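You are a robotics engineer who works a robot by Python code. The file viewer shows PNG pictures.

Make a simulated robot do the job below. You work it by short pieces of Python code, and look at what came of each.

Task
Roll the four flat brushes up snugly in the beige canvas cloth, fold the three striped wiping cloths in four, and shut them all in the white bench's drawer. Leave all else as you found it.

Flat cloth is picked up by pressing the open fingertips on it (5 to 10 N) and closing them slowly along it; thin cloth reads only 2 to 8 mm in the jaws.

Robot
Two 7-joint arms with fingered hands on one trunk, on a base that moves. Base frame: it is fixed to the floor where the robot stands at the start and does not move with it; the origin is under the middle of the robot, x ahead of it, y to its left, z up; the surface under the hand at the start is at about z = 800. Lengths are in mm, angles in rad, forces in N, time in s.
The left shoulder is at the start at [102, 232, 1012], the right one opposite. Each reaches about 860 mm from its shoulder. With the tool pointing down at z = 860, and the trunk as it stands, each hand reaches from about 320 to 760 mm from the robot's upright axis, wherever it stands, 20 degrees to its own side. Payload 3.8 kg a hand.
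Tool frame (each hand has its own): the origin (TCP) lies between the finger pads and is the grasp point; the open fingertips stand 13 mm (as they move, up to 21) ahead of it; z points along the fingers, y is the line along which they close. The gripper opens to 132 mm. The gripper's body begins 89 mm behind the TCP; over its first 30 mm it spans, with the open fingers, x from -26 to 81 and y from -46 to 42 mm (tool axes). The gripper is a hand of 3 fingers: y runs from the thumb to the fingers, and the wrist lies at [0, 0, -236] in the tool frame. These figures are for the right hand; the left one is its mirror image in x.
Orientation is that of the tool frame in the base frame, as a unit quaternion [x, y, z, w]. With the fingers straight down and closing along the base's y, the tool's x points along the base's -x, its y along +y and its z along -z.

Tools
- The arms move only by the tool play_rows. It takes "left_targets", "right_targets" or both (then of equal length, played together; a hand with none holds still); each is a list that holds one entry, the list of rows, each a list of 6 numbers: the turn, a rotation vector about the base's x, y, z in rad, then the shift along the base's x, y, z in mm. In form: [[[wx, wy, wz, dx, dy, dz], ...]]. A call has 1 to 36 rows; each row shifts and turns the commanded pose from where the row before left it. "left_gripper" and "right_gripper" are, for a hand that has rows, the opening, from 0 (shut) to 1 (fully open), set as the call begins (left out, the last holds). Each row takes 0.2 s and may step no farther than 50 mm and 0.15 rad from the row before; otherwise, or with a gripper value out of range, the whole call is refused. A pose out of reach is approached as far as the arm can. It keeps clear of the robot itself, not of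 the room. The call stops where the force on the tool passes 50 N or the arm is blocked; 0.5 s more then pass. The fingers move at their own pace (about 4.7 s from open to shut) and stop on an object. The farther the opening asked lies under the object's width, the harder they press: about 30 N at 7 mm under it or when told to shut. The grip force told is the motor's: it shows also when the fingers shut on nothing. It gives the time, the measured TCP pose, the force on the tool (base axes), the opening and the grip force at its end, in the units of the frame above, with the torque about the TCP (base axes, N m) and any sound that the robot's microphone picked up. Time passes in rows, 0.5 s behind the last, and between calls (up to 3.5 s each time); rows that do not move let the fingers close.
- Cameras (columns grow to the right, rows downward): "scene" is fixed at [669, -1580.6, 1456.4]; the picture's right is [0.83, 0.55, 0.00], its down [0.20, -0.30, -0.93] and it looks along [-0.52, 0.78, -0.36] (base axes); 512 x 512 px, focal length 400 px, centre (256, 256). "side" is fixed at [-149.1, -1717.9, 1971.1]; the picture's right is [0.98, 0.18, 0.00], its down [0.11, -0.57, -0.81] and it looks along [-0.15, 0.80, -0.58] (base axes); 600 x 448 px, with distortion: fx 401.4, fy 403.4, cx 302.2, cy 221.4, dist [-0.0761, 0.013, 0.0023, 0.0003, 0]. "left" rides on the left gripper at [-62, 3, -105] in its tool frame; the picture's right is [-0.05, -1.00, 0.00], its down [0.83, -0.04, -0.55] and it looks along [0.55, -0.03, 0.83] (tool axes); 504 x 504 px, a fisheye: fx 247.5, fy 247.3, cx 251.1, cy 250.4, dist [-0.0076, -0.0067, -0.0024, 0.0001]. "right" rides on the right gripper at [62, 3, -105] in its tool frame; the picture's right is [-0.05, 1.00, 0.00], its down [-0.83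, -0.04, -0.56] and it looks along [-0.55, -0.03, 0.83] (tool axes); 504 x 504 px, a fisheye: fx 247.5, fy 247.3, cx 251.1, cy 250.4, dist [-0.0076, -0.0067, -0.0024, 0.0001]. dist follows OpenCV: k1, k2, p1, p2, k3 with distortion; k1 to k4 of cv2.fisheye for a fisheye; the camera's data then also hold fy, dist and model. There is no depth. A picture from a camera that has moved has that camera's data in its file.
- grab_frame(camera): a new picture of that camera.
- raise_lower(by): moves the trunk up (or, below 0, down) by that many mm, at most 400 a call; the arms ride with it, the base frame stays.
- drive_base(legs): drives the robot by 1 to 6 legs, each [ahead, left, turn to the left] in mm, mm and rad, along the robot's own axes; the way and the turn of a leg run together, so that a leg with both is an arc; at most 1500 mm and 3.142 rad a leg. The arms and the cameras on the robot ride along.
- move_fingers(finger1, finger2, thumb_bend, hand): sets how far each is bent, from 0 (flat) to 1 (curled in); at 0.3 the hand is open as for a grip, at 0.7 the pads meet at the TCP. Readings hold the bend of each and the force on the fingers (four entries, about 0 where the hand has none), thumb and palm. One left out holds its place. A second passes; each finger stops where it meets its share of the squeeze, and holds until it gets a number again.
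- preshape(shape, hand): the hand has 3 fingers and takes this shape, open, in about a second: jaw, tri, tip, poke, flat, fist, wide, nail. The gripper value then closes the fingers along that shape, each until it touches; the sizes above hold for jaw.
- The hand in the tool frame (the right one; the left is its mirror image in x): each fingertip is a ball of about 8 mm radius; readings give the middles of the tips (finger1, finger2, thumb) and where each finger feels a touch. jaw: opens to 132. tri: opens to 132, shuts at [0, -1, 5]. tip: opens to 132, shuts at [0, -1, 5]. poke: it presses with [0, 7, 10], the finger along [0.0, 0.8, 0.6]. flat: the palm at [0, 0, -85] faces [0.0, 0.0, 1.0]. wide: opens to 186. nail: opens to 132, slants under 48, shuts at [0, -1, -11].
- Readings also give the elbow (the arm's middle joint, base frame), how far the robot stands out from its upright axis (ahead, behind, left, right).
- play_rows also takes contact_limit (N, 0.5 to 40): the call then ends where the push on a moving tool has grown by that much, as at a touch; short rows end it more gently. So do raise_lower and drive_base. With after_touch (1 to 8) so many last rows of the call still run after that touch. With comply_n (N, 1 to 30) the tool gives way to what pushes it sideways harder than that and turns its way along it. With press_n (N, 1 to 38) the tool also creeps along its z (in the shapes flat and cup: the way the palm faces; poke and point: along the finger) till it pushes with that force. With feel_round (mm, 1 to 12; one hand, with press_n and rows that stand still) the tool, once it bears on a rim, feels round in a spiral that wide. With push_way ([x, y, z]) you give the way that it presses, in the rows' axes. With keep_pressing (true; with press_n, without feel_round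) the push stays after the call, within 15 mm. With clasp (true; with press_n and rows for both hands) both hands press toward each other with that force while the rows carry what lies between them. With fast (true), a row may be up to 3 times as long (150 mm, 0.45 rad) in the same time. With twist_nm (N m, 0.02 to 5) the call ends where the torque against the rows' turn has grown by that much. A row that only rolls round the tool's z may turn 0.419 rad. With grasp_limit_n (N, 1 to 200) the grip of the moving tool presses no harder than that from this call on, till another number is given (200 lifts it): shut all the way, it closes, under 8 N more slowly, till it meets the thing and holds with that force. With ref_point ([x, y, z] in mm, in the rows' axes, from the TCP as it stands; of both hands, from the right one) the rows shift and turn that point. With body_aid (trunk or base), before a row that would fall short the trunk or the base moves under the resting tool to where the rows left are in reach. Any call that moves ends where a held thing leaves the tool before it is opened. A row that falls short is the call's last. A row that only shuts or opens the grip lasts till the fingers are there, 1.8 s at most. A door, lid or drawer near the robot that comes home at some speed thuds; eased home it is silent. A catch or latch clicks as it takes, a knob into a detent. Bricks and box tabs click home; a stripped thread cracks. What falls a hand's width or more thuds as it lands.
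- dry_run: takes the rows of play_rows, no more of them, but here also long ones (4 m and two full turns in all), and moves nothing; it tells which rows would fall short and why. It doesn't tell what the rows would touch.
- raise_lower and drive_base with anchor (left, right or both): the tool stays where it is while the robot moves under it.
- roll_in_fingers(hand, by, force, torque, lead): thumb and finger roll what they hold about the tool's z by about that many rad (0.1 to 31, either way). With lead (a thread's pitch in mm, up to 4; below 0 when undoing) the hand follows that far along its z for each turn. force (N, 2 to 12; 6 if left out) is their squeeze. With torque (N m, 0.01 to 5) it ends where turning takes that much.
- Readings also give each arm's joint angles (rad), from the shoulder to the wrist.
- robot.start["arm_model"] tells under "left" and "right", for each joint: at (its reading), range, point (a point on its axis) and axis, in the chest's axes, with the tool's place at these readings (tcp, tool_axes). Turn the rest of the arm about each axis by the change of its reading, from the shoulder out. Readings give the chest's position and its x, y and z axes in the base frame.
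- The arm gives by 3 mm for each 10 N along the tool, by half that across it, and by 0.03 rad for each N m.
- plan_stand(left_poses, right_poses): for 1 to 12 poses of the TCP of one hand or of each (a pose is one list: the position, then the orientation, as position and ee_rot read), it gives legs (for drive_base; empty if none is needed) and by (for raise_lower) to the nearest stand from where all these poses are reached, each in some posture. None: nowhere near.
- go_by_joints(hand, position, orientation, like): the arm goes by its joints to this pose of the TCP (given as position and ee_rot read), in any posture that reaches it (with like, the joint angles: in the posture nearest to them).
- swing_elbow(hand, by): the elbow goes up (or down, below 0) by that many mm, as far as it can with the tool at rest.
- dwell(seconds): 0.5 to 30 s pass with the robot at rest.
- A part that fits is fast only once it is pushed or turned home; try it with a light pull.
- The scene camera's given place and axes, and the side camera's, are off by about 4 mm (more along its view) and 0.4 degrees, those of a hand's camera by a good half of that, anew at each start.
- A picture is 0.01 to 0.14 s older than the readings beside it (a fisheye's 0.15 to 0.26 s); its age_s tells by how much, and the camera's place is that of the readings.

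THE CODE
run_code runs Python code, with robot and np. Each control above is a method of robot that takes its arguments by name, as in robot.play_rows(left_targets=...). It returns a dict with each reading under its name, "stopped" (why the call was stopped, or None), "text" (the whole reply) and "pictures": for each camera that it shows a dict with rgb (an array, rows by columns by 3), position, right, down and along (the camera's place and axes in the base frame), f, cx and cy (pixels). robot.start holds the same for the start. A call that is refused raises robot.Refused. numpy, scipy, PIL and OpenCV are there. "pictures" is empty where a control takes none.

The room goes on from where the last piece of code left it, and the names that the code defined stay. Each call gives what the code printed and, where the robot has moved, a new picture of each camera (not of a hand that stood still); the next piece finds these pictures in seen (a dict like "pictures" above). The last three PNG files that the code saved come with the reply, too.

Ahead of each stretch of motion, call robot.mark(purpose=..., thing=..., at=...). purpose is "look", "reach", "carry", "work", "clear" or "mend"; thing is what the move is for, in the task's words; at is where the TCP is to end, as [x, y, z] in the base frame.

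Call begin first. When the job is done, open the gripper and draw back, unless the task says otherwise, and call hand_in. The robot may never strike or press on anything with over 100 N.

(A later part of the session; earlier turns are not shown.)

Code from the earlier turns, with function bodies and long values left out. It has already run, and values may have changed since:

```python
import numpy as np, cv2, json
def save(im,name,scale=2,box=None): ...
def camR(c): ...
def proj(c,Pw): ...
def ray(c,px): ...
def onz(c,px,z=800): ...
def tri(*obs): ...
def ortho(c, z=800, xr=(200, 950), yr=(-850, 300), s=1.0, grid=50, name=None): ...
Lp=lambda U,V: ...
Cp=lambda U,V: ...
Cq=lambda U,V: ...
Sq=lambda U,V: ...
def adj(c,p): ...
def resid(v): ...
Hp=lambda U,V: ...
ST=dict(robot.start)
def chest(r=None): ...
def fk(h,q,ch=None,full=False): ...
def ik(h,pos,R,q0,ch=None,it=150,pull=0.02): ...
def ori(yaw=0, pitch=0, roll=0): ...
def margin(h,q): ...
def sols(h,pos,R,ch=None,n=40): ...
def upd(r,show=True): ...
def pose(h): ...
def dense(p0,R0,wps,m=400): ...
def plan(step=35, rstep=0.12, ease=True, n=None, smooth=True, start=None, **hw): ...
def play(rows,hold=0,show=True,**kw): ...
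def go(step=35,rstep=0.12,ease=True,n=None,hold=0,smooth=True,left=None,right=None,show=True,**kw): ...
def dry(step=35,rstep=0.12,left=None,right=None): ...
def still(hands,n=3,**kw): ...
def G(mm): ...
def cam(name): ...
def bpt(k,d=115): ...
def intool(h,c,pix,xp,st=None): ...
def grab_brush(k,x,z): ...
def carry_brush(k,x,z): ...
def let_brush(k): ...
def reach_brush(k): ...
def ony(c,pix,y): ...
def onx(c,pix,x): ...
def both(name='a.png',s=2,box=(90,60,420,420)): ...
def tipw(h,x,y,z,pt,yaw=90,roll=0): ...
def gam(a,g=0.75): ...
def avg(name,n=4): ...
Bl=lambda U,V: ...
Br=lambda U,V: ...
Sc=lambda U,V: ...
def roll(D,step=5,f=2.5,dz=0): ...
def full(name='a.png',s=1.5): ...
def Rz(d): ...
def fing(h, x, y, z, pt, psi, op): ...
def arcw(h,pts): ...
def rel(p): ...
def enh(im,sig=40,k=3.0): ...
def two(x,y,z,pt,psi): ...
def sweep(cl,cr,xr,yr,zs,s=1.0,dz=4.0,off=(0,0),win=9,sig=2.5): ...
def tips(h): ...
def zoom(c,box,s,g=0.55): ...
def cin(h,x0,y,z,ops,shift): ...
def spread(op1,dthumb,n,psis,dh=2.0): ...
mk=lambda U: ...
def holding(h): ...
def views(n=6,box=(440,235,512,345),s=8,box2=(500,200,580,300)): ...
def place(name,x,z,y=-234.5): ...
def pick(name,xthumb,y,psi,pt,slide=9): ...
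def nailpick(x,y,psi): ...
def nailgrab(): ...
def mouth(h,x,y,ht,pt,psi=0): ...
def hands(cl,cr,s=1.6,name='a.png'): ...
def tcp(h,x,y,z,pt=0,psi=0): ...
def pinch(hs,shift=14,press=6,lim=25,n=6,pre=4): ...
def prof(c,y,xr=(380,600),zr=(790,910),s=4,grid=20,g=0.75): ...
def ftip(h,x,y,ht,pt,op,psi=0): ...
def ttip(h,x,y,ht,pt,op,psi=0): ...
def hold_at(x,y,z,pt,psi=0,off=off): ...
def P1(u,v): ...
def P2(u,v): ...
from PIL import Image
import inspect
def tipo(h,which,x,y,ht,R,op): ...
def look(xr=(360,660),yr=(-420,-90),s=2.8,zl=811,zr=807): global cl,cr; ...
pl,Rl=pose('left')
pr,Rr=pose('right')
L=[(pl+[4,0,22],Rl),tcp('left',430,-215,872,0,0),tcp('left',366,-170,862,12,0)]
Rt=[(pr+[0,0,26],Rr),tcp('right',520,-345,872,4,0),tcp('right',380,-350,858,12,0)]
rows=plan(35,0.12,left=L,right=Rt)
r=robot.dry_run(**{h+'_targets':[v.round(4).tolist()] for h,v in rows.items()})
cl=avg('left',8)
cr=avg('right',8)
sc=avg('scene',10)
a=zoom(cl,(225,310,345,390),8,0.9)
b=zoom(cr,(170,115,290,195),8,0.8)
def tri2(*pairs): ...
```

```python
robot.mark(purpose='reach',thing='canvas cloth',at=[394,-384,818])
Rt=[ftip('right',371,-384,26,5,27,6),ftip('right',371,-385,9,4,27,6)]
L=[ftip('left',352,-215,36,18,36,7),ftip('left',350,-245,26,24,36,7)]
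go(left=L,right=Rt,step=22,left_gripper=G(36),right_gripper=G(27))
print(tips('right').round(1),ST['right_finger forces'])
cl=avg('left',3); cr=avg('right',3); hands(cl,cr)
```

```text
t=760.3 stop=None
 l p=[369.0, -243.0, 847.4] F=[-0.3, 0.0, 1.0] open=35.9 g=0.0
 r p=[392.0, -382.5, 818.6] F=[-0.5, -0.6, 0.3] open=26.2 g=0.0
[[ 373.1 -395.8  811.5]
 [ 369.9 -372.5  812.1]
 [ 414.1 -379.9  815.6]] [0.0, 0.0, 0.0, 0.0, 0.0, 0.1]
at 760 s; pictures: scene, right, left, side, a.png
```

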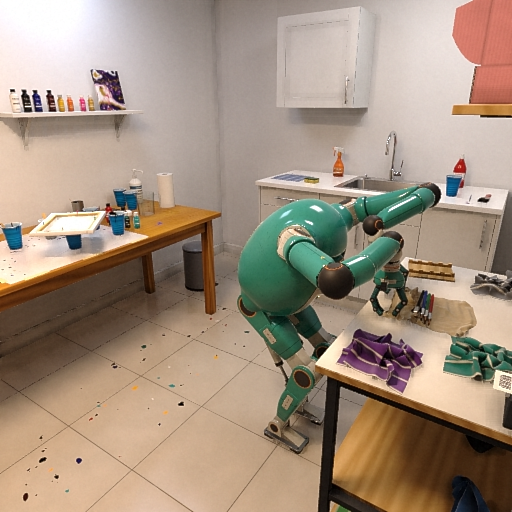

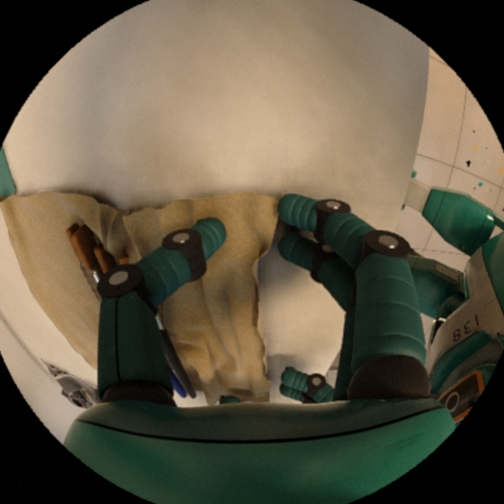

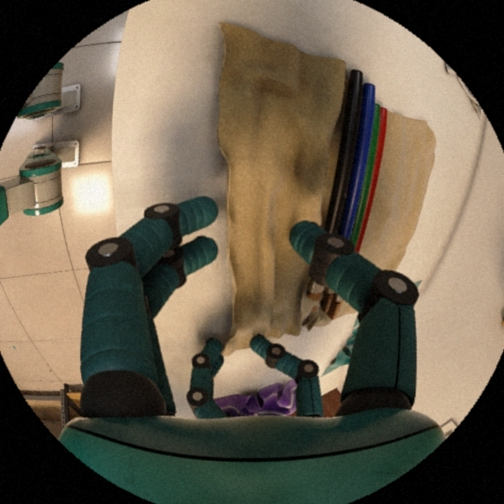

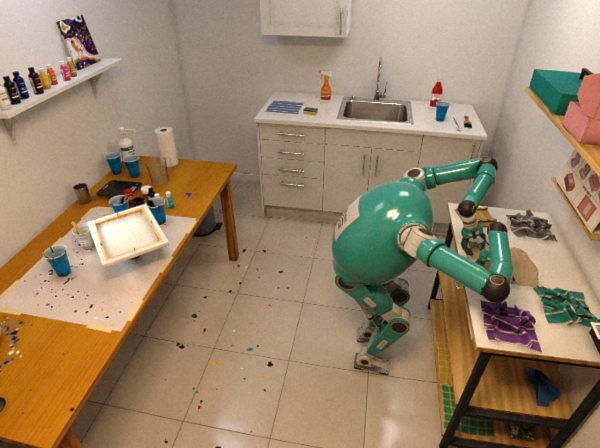

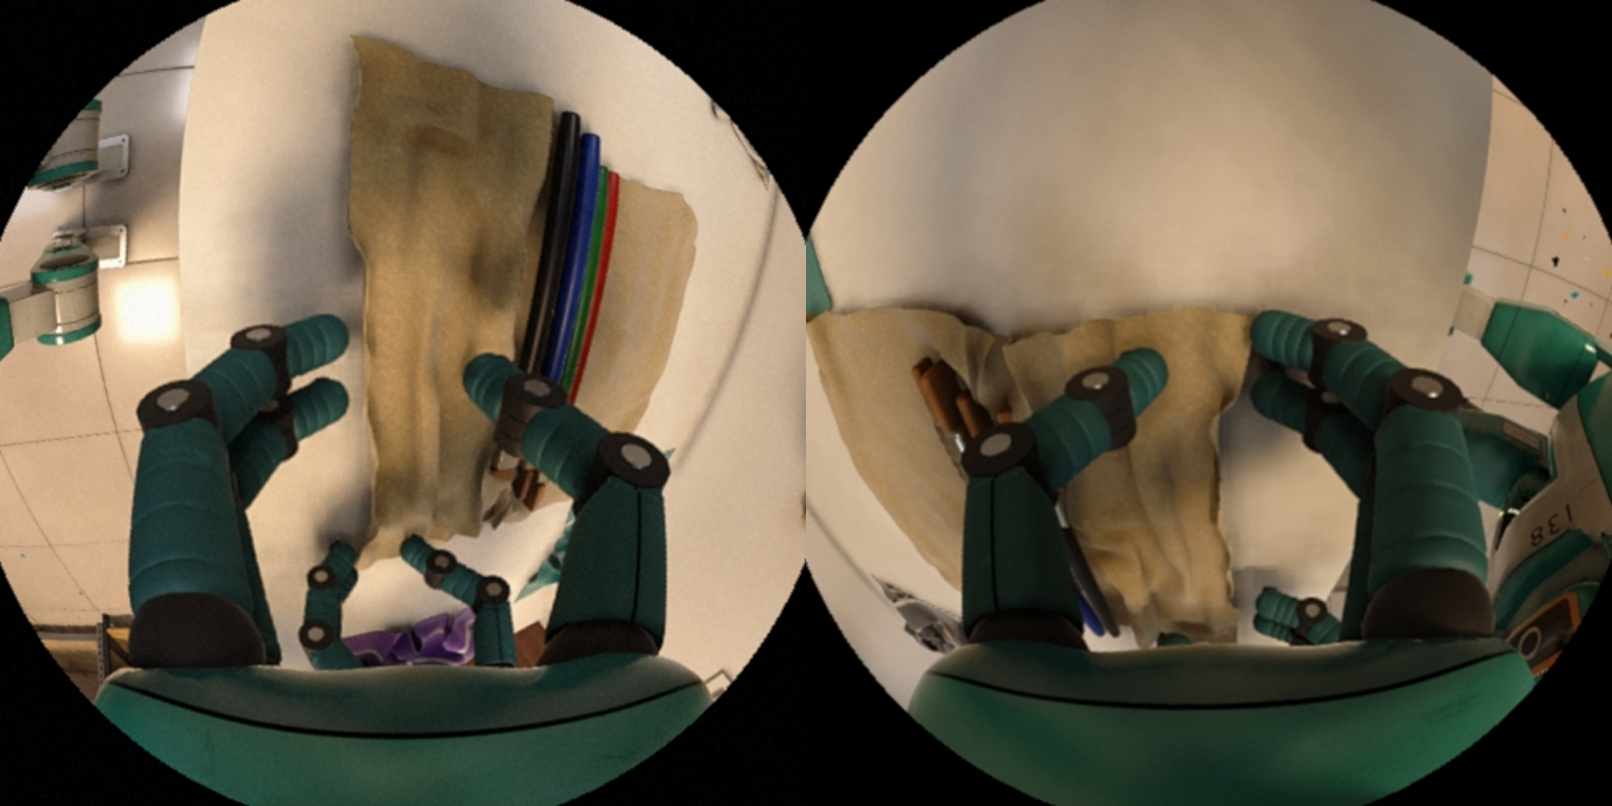

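```python
robot.mark(purpose='reach',thing='canvas cloth',at=[405,-381,816])
go(right=[ftip('right',371.5,-384.5,7.5,1.5,26.5,6)],n=1,ease=False,show=False)
pinch(['right'],shift=-13,press=4,lim=25,n=6,pre=2)
print(tips('right').round(1))
cl=avg('left',3); cr=avg('right',3); hands(cl,cr)
```

```text
right pressed [[373.1, -395.4, 809.6], [370.4, -372.2, 811.0], [414.3, -379.5, 812.0]] [1.9, 1.9, 0.1, 0.1, 0.0, 0.0] [-0.9, -0.8, 4.0]
t=763.8 stop=None
 l p=[368.7, -242.8, 847.4] F=[-0.5, 0.0, 1.1] open=35.9 g=0.0
 r p=[406.2, -381.3, 816.5] F=[-0.5, -0.5, 2.9] open=0.0 g=25.0
holding [11.3]
[[ 402.2 -394.   810.3]
 [ 401.1 -370.3  810.3]
 [ 413.  -381.5  811.9]]
at 764 s; pictures: scene, right, side, a.png
```

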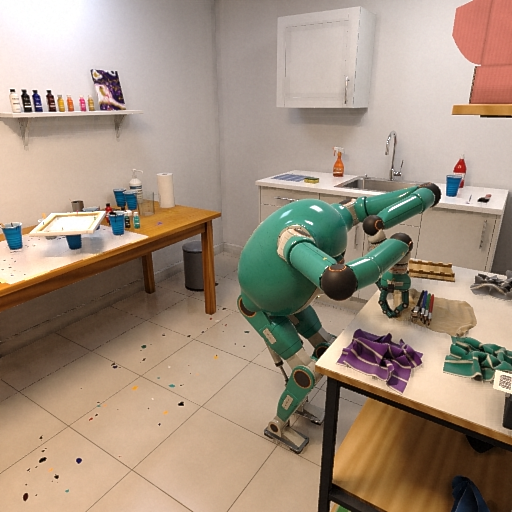

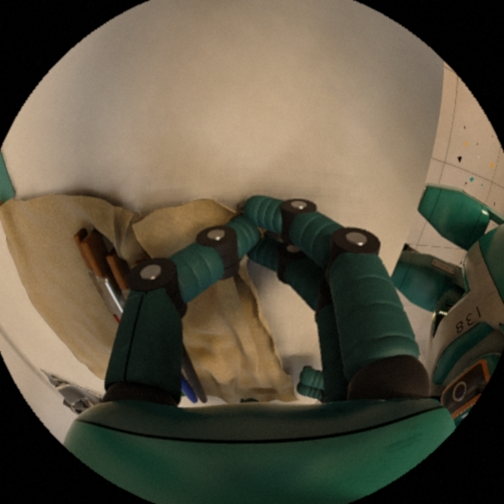

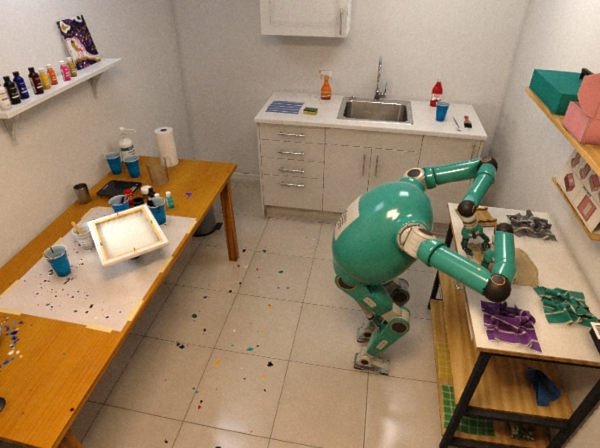

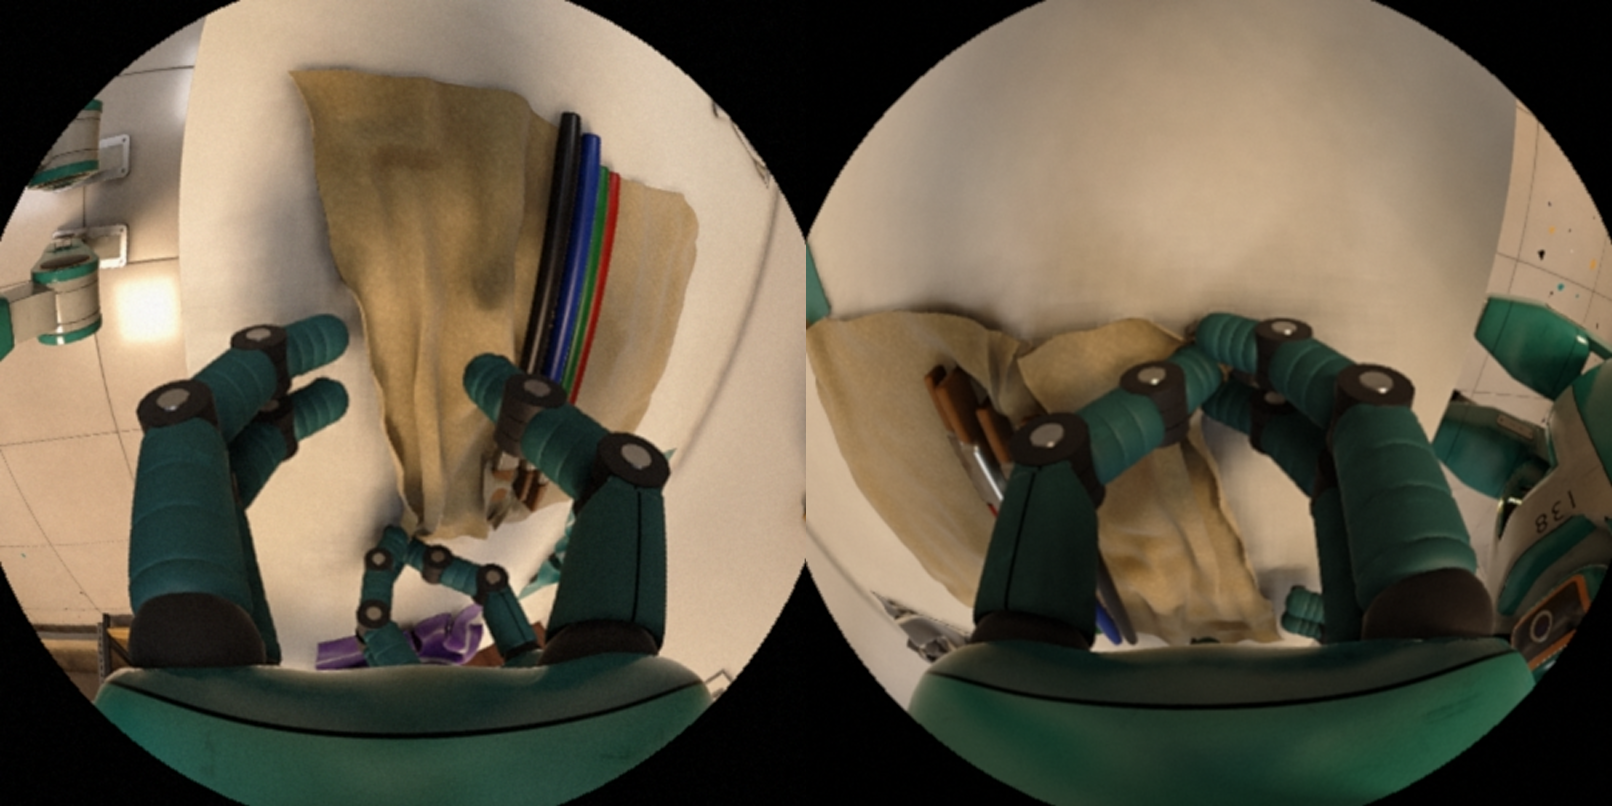

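```python
robot.mark(purpose='work',thing='canvas cloth',at=[416,-386,868])
go(right=[tcp('right',407,-383,840,4,6),tcp('right',416,-386,868,8,6)],step=14)
print(holding('right'))
look(xr=(300,560),yr=(-420,-100),s=2.8,zl=809,zr=805)
```

```text
t=765.6 stop=None
 l p=[368.8, -242.9, 847.4] F=[-0.4, 0.1, 1.1] open=35.9 g=0.0
 r p=[415.0, -386.0, 866.6] F=[-0.6, -0.4, 0.0] open=0.0 g=25.2
4.0
at 769 s; pictures: scene, right, side, a.png, c.png
```

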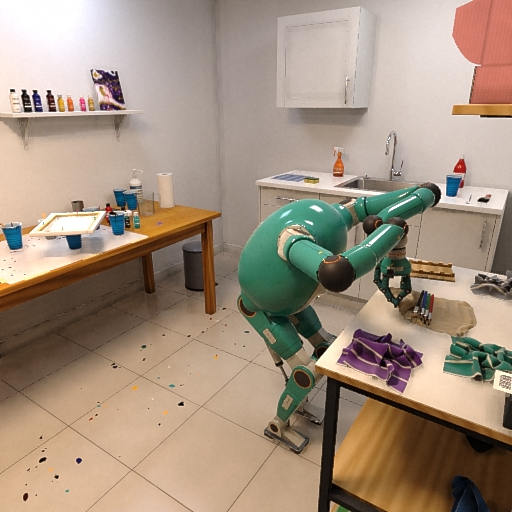

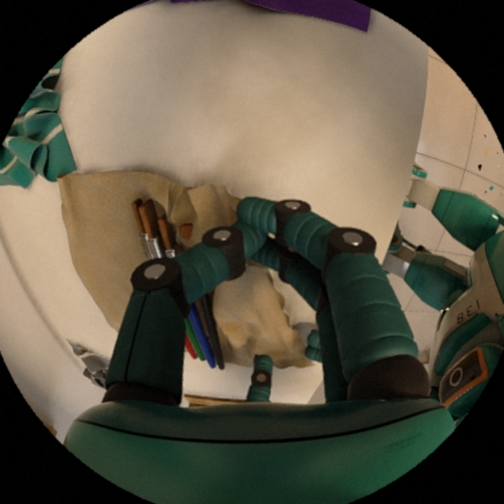

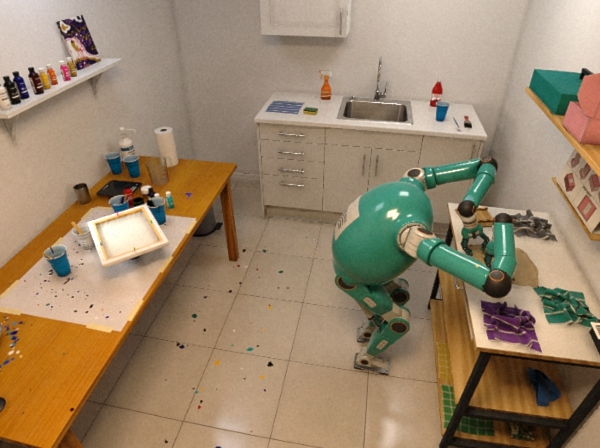

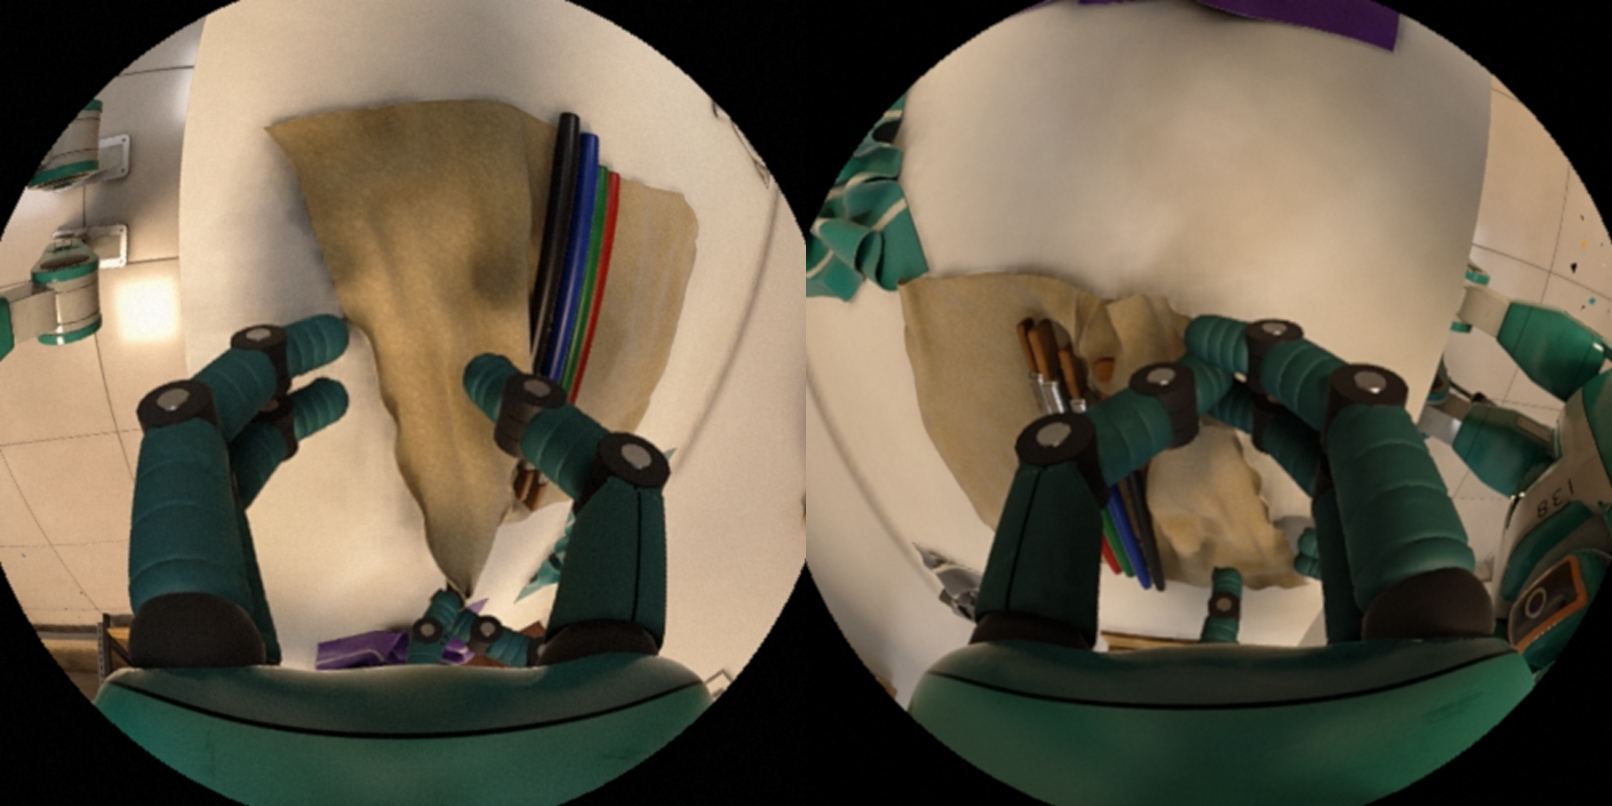

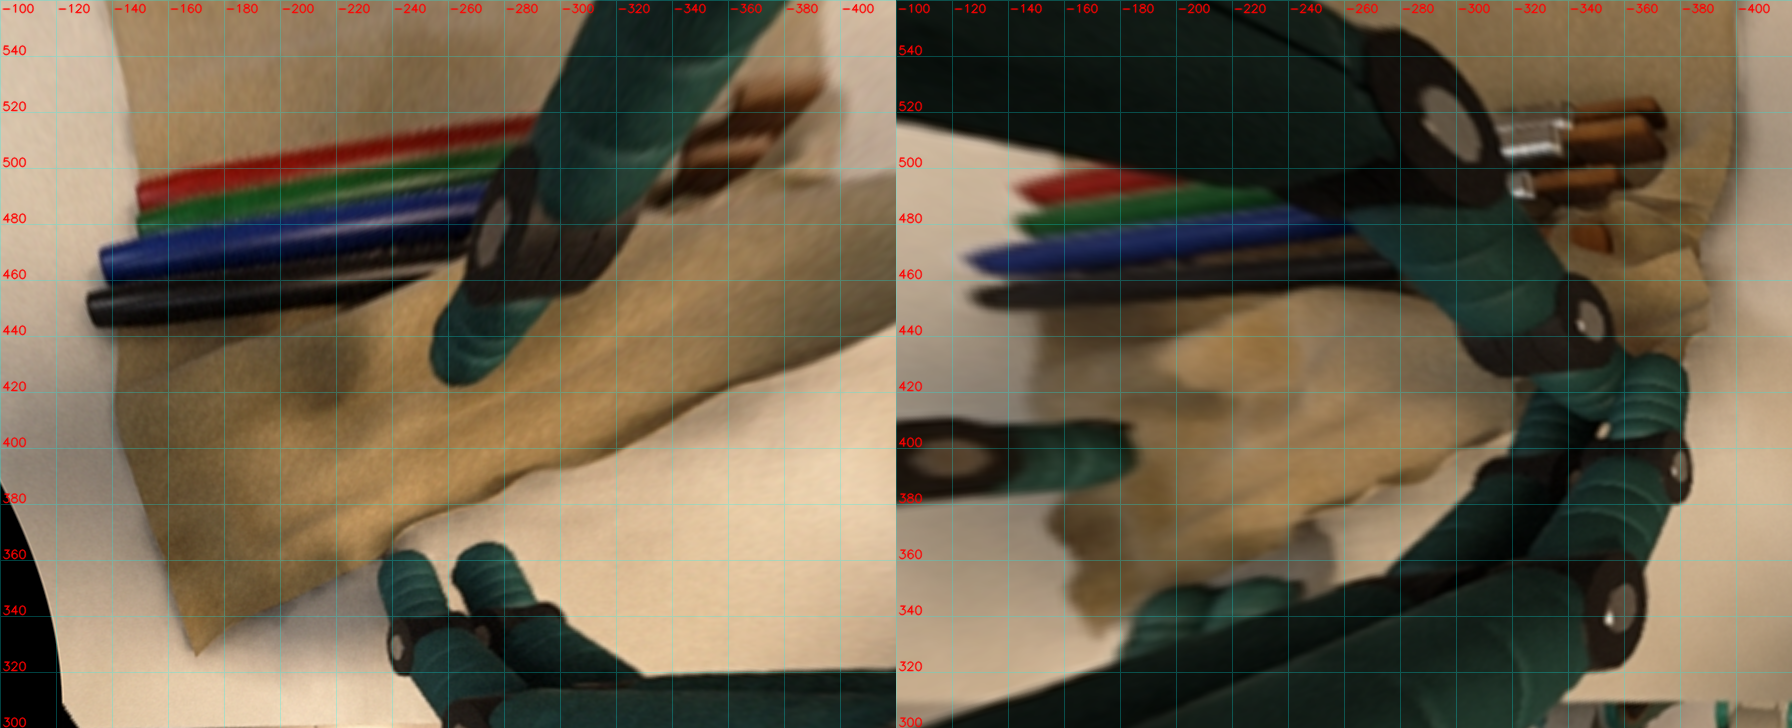

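```python
cl=avg('left',6); cr=avg('right',6); sc=avg('scene',10); sd=avg('side',10)
a=zoom(cl,(155,60,315,380),3,0.9); b=zoom(cr,(205,255,335,385),960/130,0.8)
Image.fromarray(np.hstack([a,b[:960]])).save('a.png')
Image.fromarray(np.hstack([zoom(sc,(365,270,445,340),12,0.9),zoom(sd,(455,230,525,300),12,0.9)])).save('b.png')
print(cl['position'],cr['position'])
```

```text
[ 315.5 -186.4  942.1] [ 403.9 -449.3  969. ]
at 792 s; pictures: a.png, b.png
```

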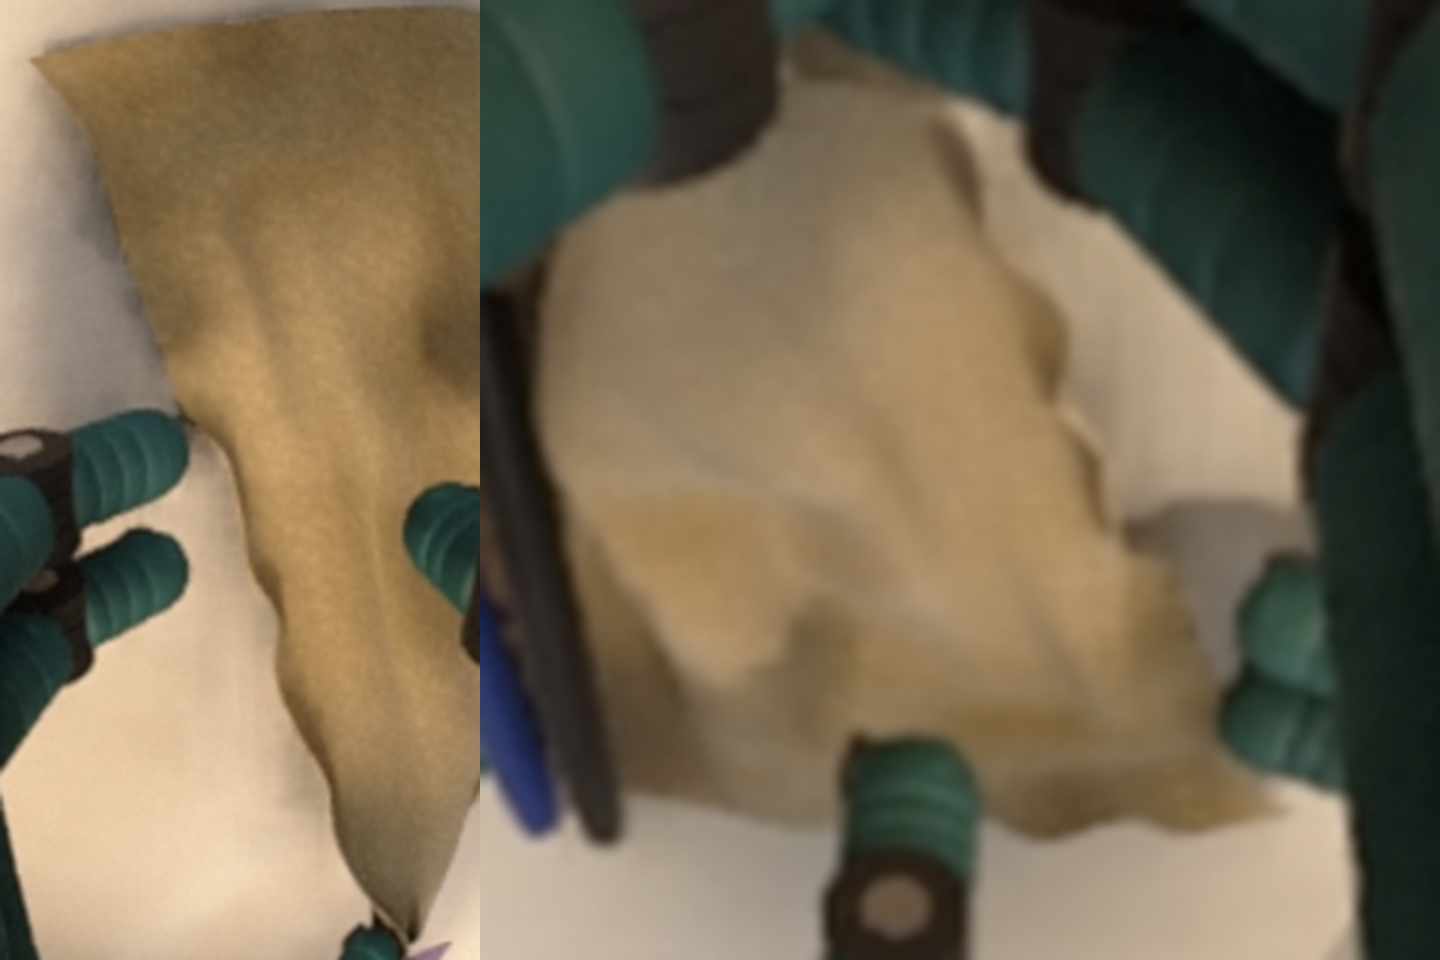

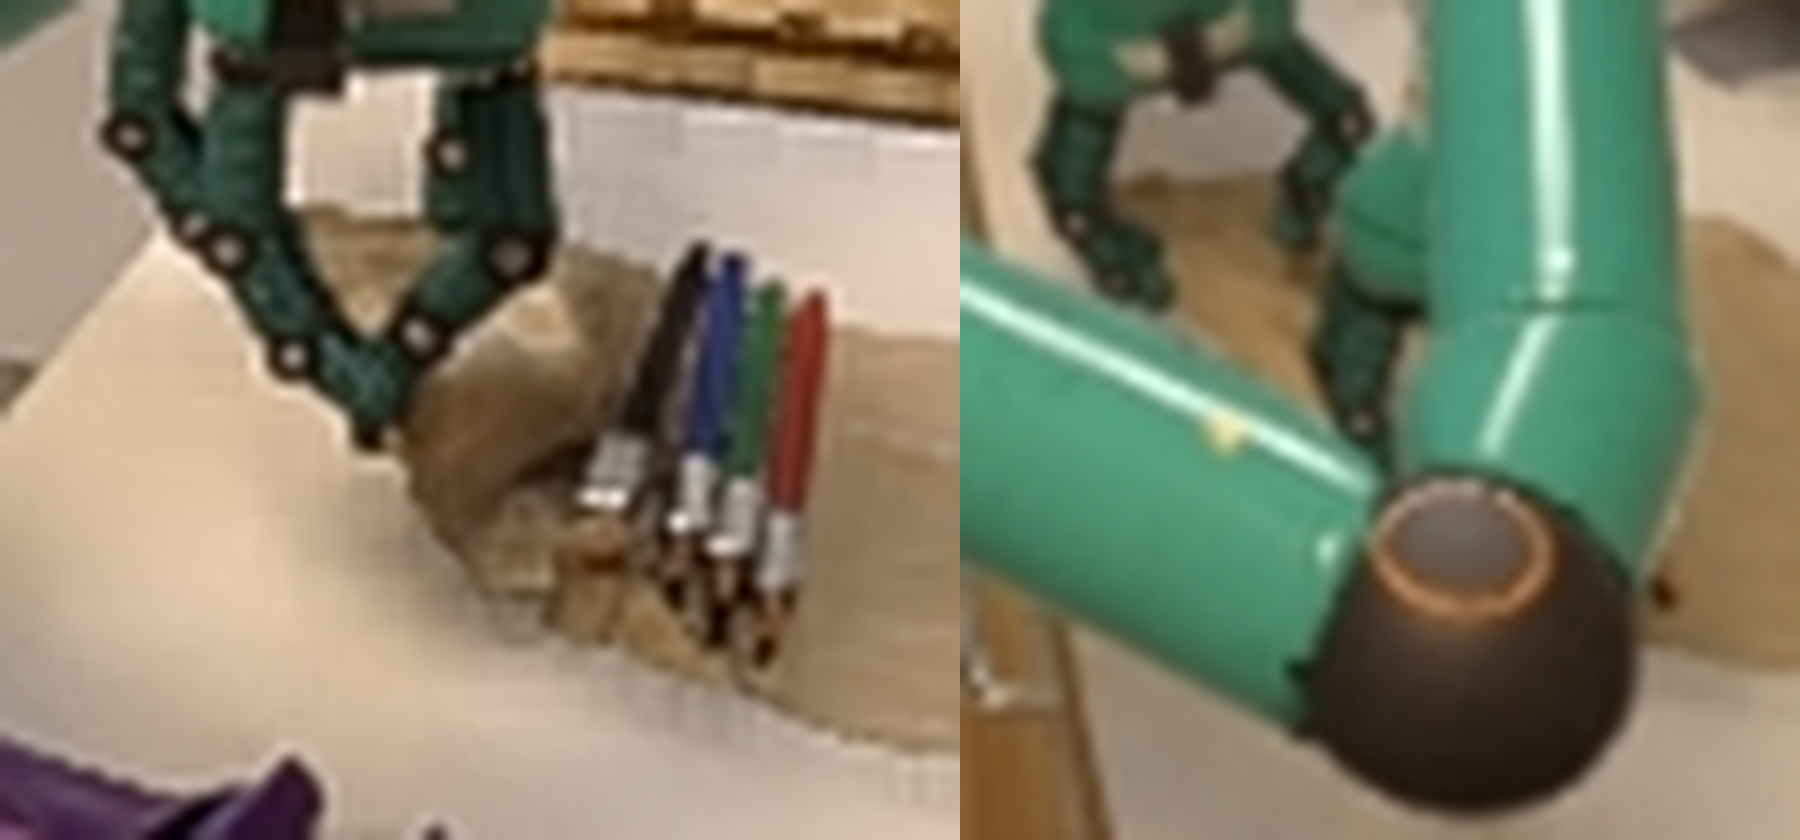

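```python
for a,b in (((231.2,211.2),(290.5,326.9)),((247.8,267.8),(283.3,309.3)),((264.5,322.8),(272.9,285)),((165.5,79.5),(314,364))):
    print(tri2((cl,a),(cr,b)))
```

```text
(array([ 375.5, -245.4,  804.7]), [0.4, 0.4])
(array([ 388.2, -283.2,  815.8]), [0.7, 0.7])
(array([ 401.7, -326.1,  832.7]), [1.3, 1.3])
(array([ 330.3, -169.2,  802.3]), [1.0, 1.0])
at 792 s; pictures: none, as the robot has not moved
```

```python
robot.mark(purpose='reach',thing='canvas cloth',at=[385,-270,830])
Rt=[(np.array([426,-384,878.]),Rz(6)@ori(90,6,6)),(np.array([436,-381,888.]),Rz(6)@ori(90,4,12))]
L=[ftip('left',358,-265,20,26,36,12),ftip('left',366,-278,9,27,36,14)]
dry(left=L,right=Rt,step=15)
go(left=L,right=Rt,step=15)
print(holding('right'),tips('left').round(1))
cl=avg('left',1); cr=avg('right',1); hands(cl,cr)
```

```text
5 rows: every row is in reach
left fingertips at the last pose, as now bent (base frame): [[360.0, -266.0, 816.0], [366.0, -289.0, 816.0], [408.0, -266.0, 841.0]]
right fingertips at the last pose, as now bent (base frame): [[437.0, -392.0, 881.0], [432.0, -368.0, 884.0], [438.0, -380.0, 885.0]]
t=794.7 stop=None
 l p=[383.2, -272.0, 831.6] F=[-0.5, -0.1, 1.0] open=35.9 g=0.0
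 r p=[436.5, -381.3, 887.3] F=[-0.7, -0.9, -0.3] open=0.0 g=25.4
4.0 [[ 359.9 -265.4  815.5]
 [ 365.8 -289.2  815.1]
 [ 408.8 -265.6  840. ]]
at 795 s; pictures: scene, right, left, side, a.png
```

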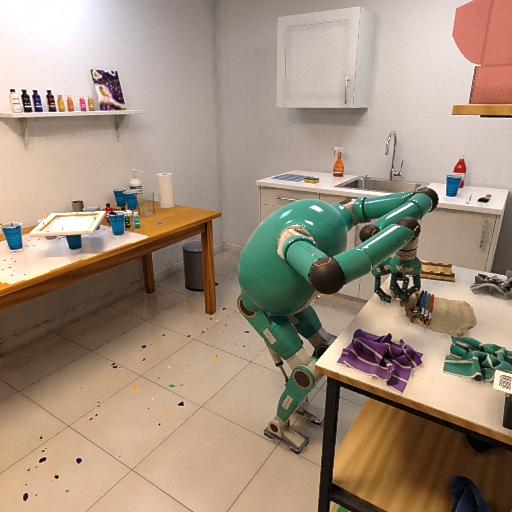

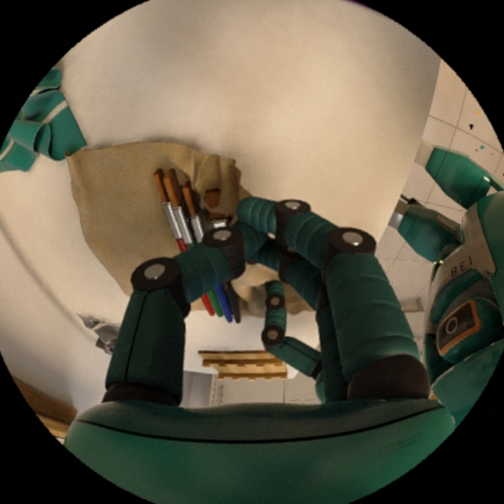

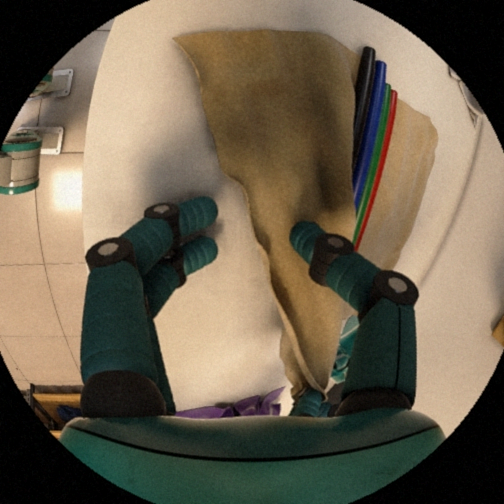

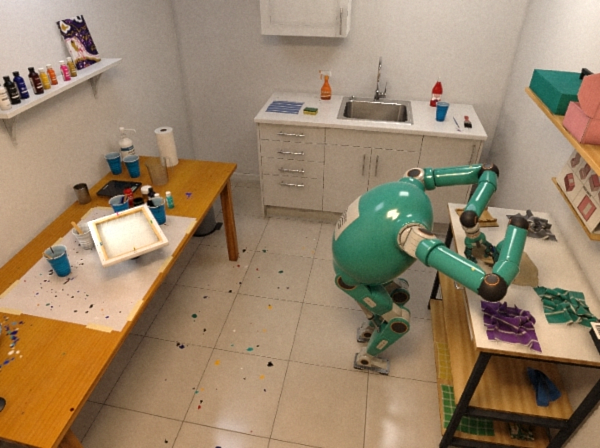

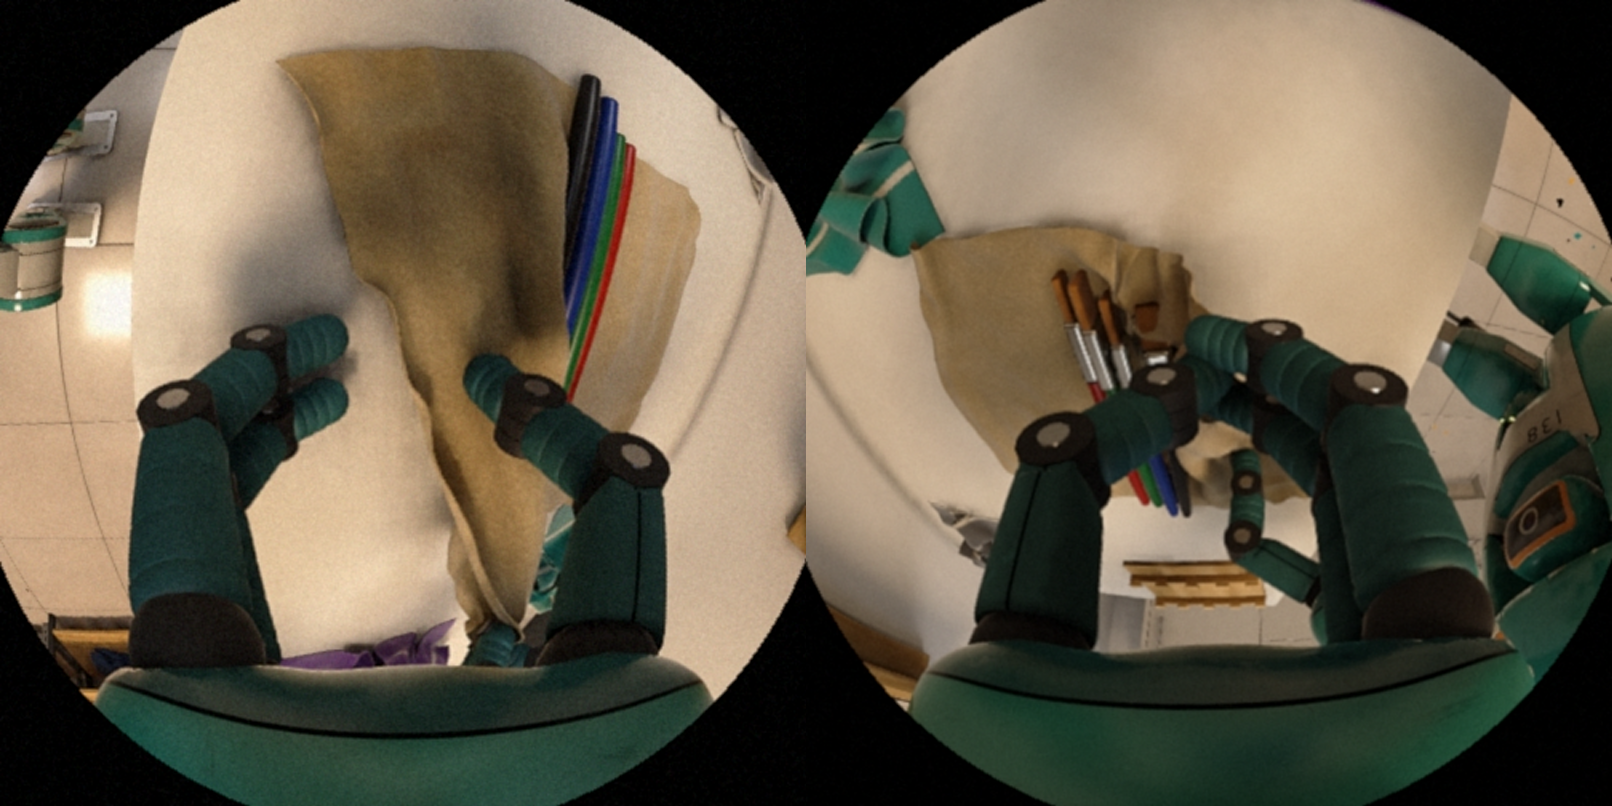

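```python
Image.fromarray(zoom(cl,(140,20,360,420),3,0.9)).save('a.png')
o=np.array(cl['position']); print(o)
def at(c,px,h): 
    return (np.array(onz(c,px,806.6+h))[:3]+[3,0,-4]).round(1)
C=at(cl,(172.5,38),1); print('corner',C)
for h in (1,6,12,18): 
    A=at(cl,(242,184),h); print(h,'A',A,np.linalg.norm(A-C).round(1))
for h in (5,10,15,20,25,30): print(h,'B',at(cl,(267,258),h))
```

```text
[ 319.4 -223.9  924.2]
corner [ 332.5 -185.7  803.6]
1 A [ 387.1 -251.6  803.6] 85.6
6 A [ 384.3 -250.4  808.6] 83.0
12 A [ 381.  -248.9  814.6] 80.4
18 A [ 377.7 -247.5  820.6] 78.4
5 B [ 417.3 -297.3  807.6]
10 B [ 413.1 -294.   812.6]
15 B [ 408.9 -290.8  817.6]
20 B [ 404.7 -287.5  822.6]
25 B [ 400.4 -284.3  827.6]
30 B [ 396.2 -281.   832.6]
at 795 s; pictures: a.png
```

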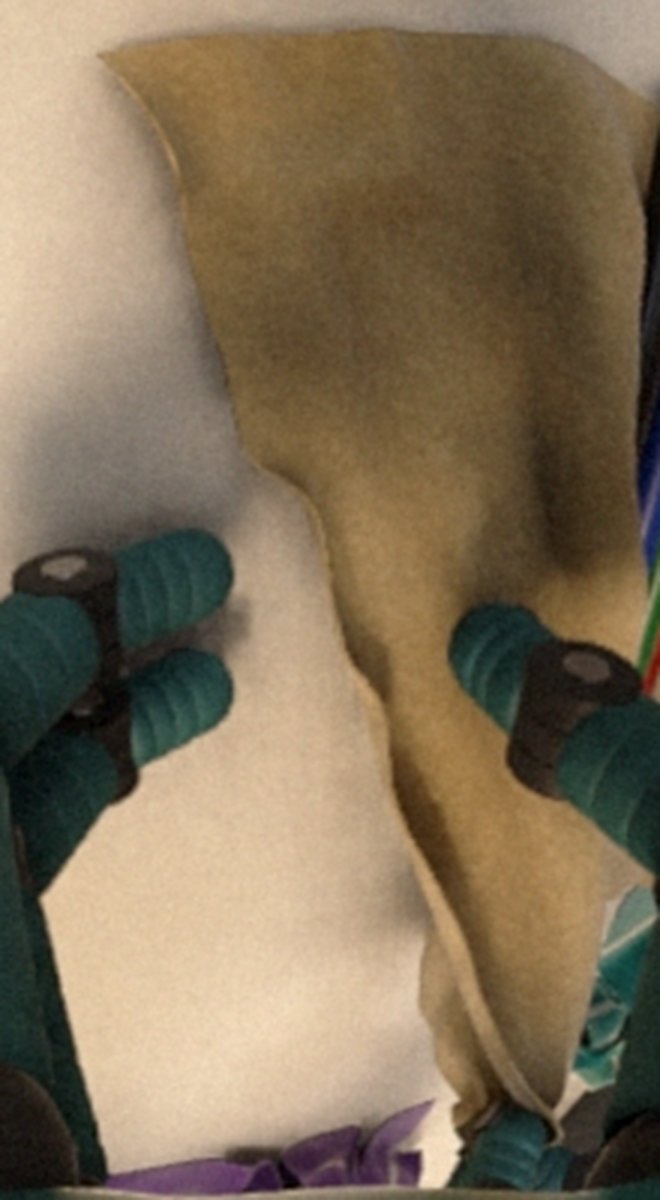

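```python
robot.mark(purpose='reach',thing='canvas cloth',at=[445,-280,840])
L=[ftip('left',374,-294,9.5,31,52,16),ftip('left',398,-292,9,33,58,18),ftip('left',424,-283,9.5,33,58,20)]
dry(left=L,step=12)
go(left=L,step=12,left_gripper=G(58))
print(holding('right'),tips('left').round(1),ST['left_finger forces'])
cl=avg('left',1); cr=avg('right',1); hands(cl,cr)
```

```text
8 rows: every row is in reach
left fingertips at the last pose, as now bent (base frame): [[426.0, -269.0, 823.0], [434.0, -291.0, 823.0], [471.0, -265.0, 853.0]]
t=796.9 stop=None
 l p=[448.2, -273.6, 841.3] F=[-0.3, -0.1, 0.8] open=57.1 g=0.0
 r p=[436.9, -381.2, 887.7] F=[-0.5, -0.7, -0.2] open=0.0 g=25.2
4.0 [[ 418.  -271.6  816.6]
 [ 426.9 -294.   818. ]
 [ 480.  -261.4  858.9]] [0.0, 0.0, 0.0, 0.0, 0.0, 0.0]
at 797 s; pictures: scene, left, side, a.png
```

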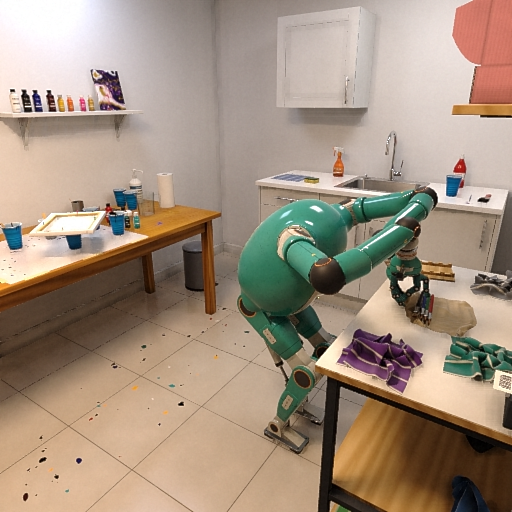

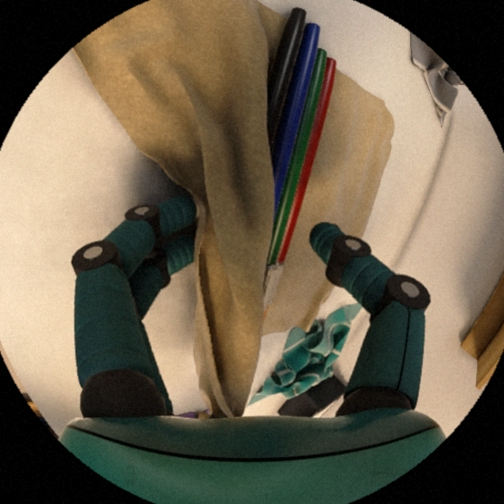

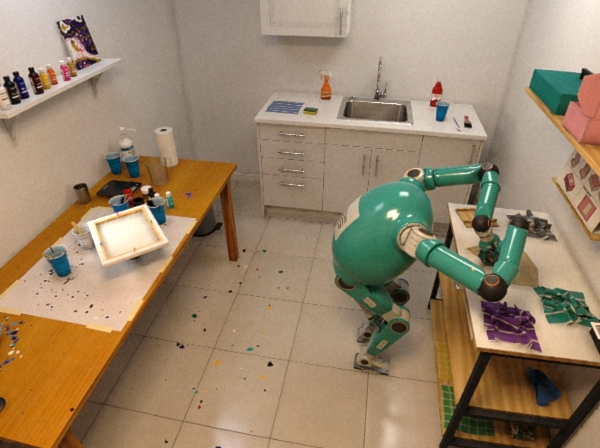

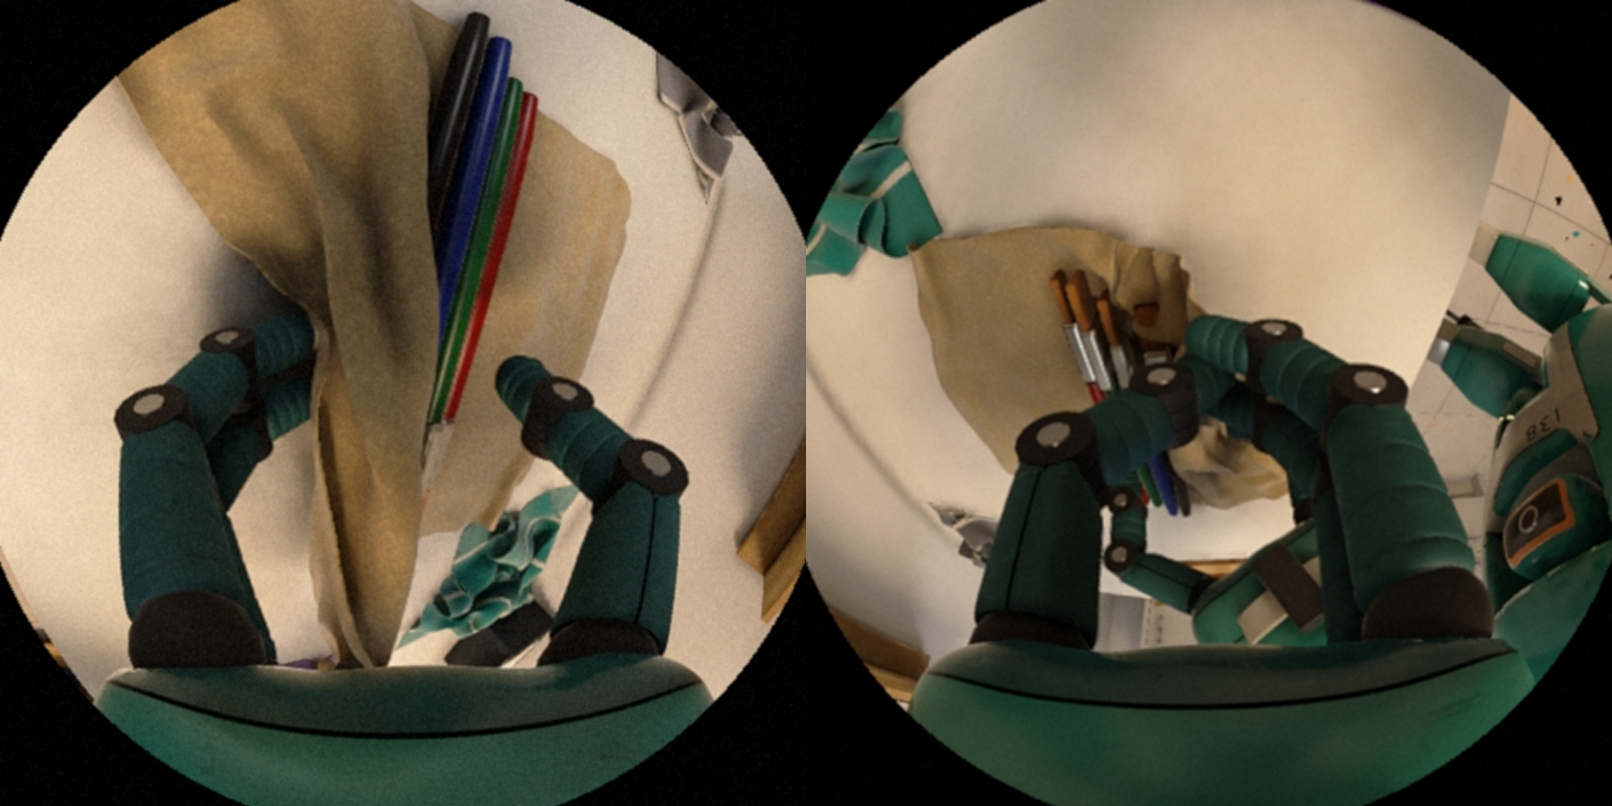

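```python
robot.mark(purpose='mend',thing='canvas cloth',at=[385,-205,858])
L=[ftip('left',398,-288,12,28,50,16),ftip('left',362,-262,30,16,36,0),tcp('left',378,-212,858,2,-42)]
dry(left=L,step=25,rstep=0.14)
go(left=L,step=25,rstep=0.14,left_gripper=G(28))
print(holding('right'))
cl=avg('left',1); cr=avg('right',1); hands(cl,cr)
Image.fromarray(ortho(cl,808,(300,540),(-340,-100),s=4,grid=20)).save('c.png')
```

```text
11 rows: every row is in reach
left fingertips at the last pose, as now bent (base frame): [[359.0, -178.0, 852.0], [343.0, -197.0, 852.0], [406.0, -237.0, 855.0]]
t=798.3 stop=stopped in row 5 (left hand): the held thing left the tool; the commanded pose is now the measured one
 l p=[383.2, -262.9, 848.1] F=[-0.5, -0.3, 1.2] open=27.0 g=0.1
 r p=[436.8, -381.6, 887.6] F=[-0.5, -0.7, -0.4] open=0.0 g=24.5
4.0
at 798 s; pictures: scene, left, side, a.png, c.png
```

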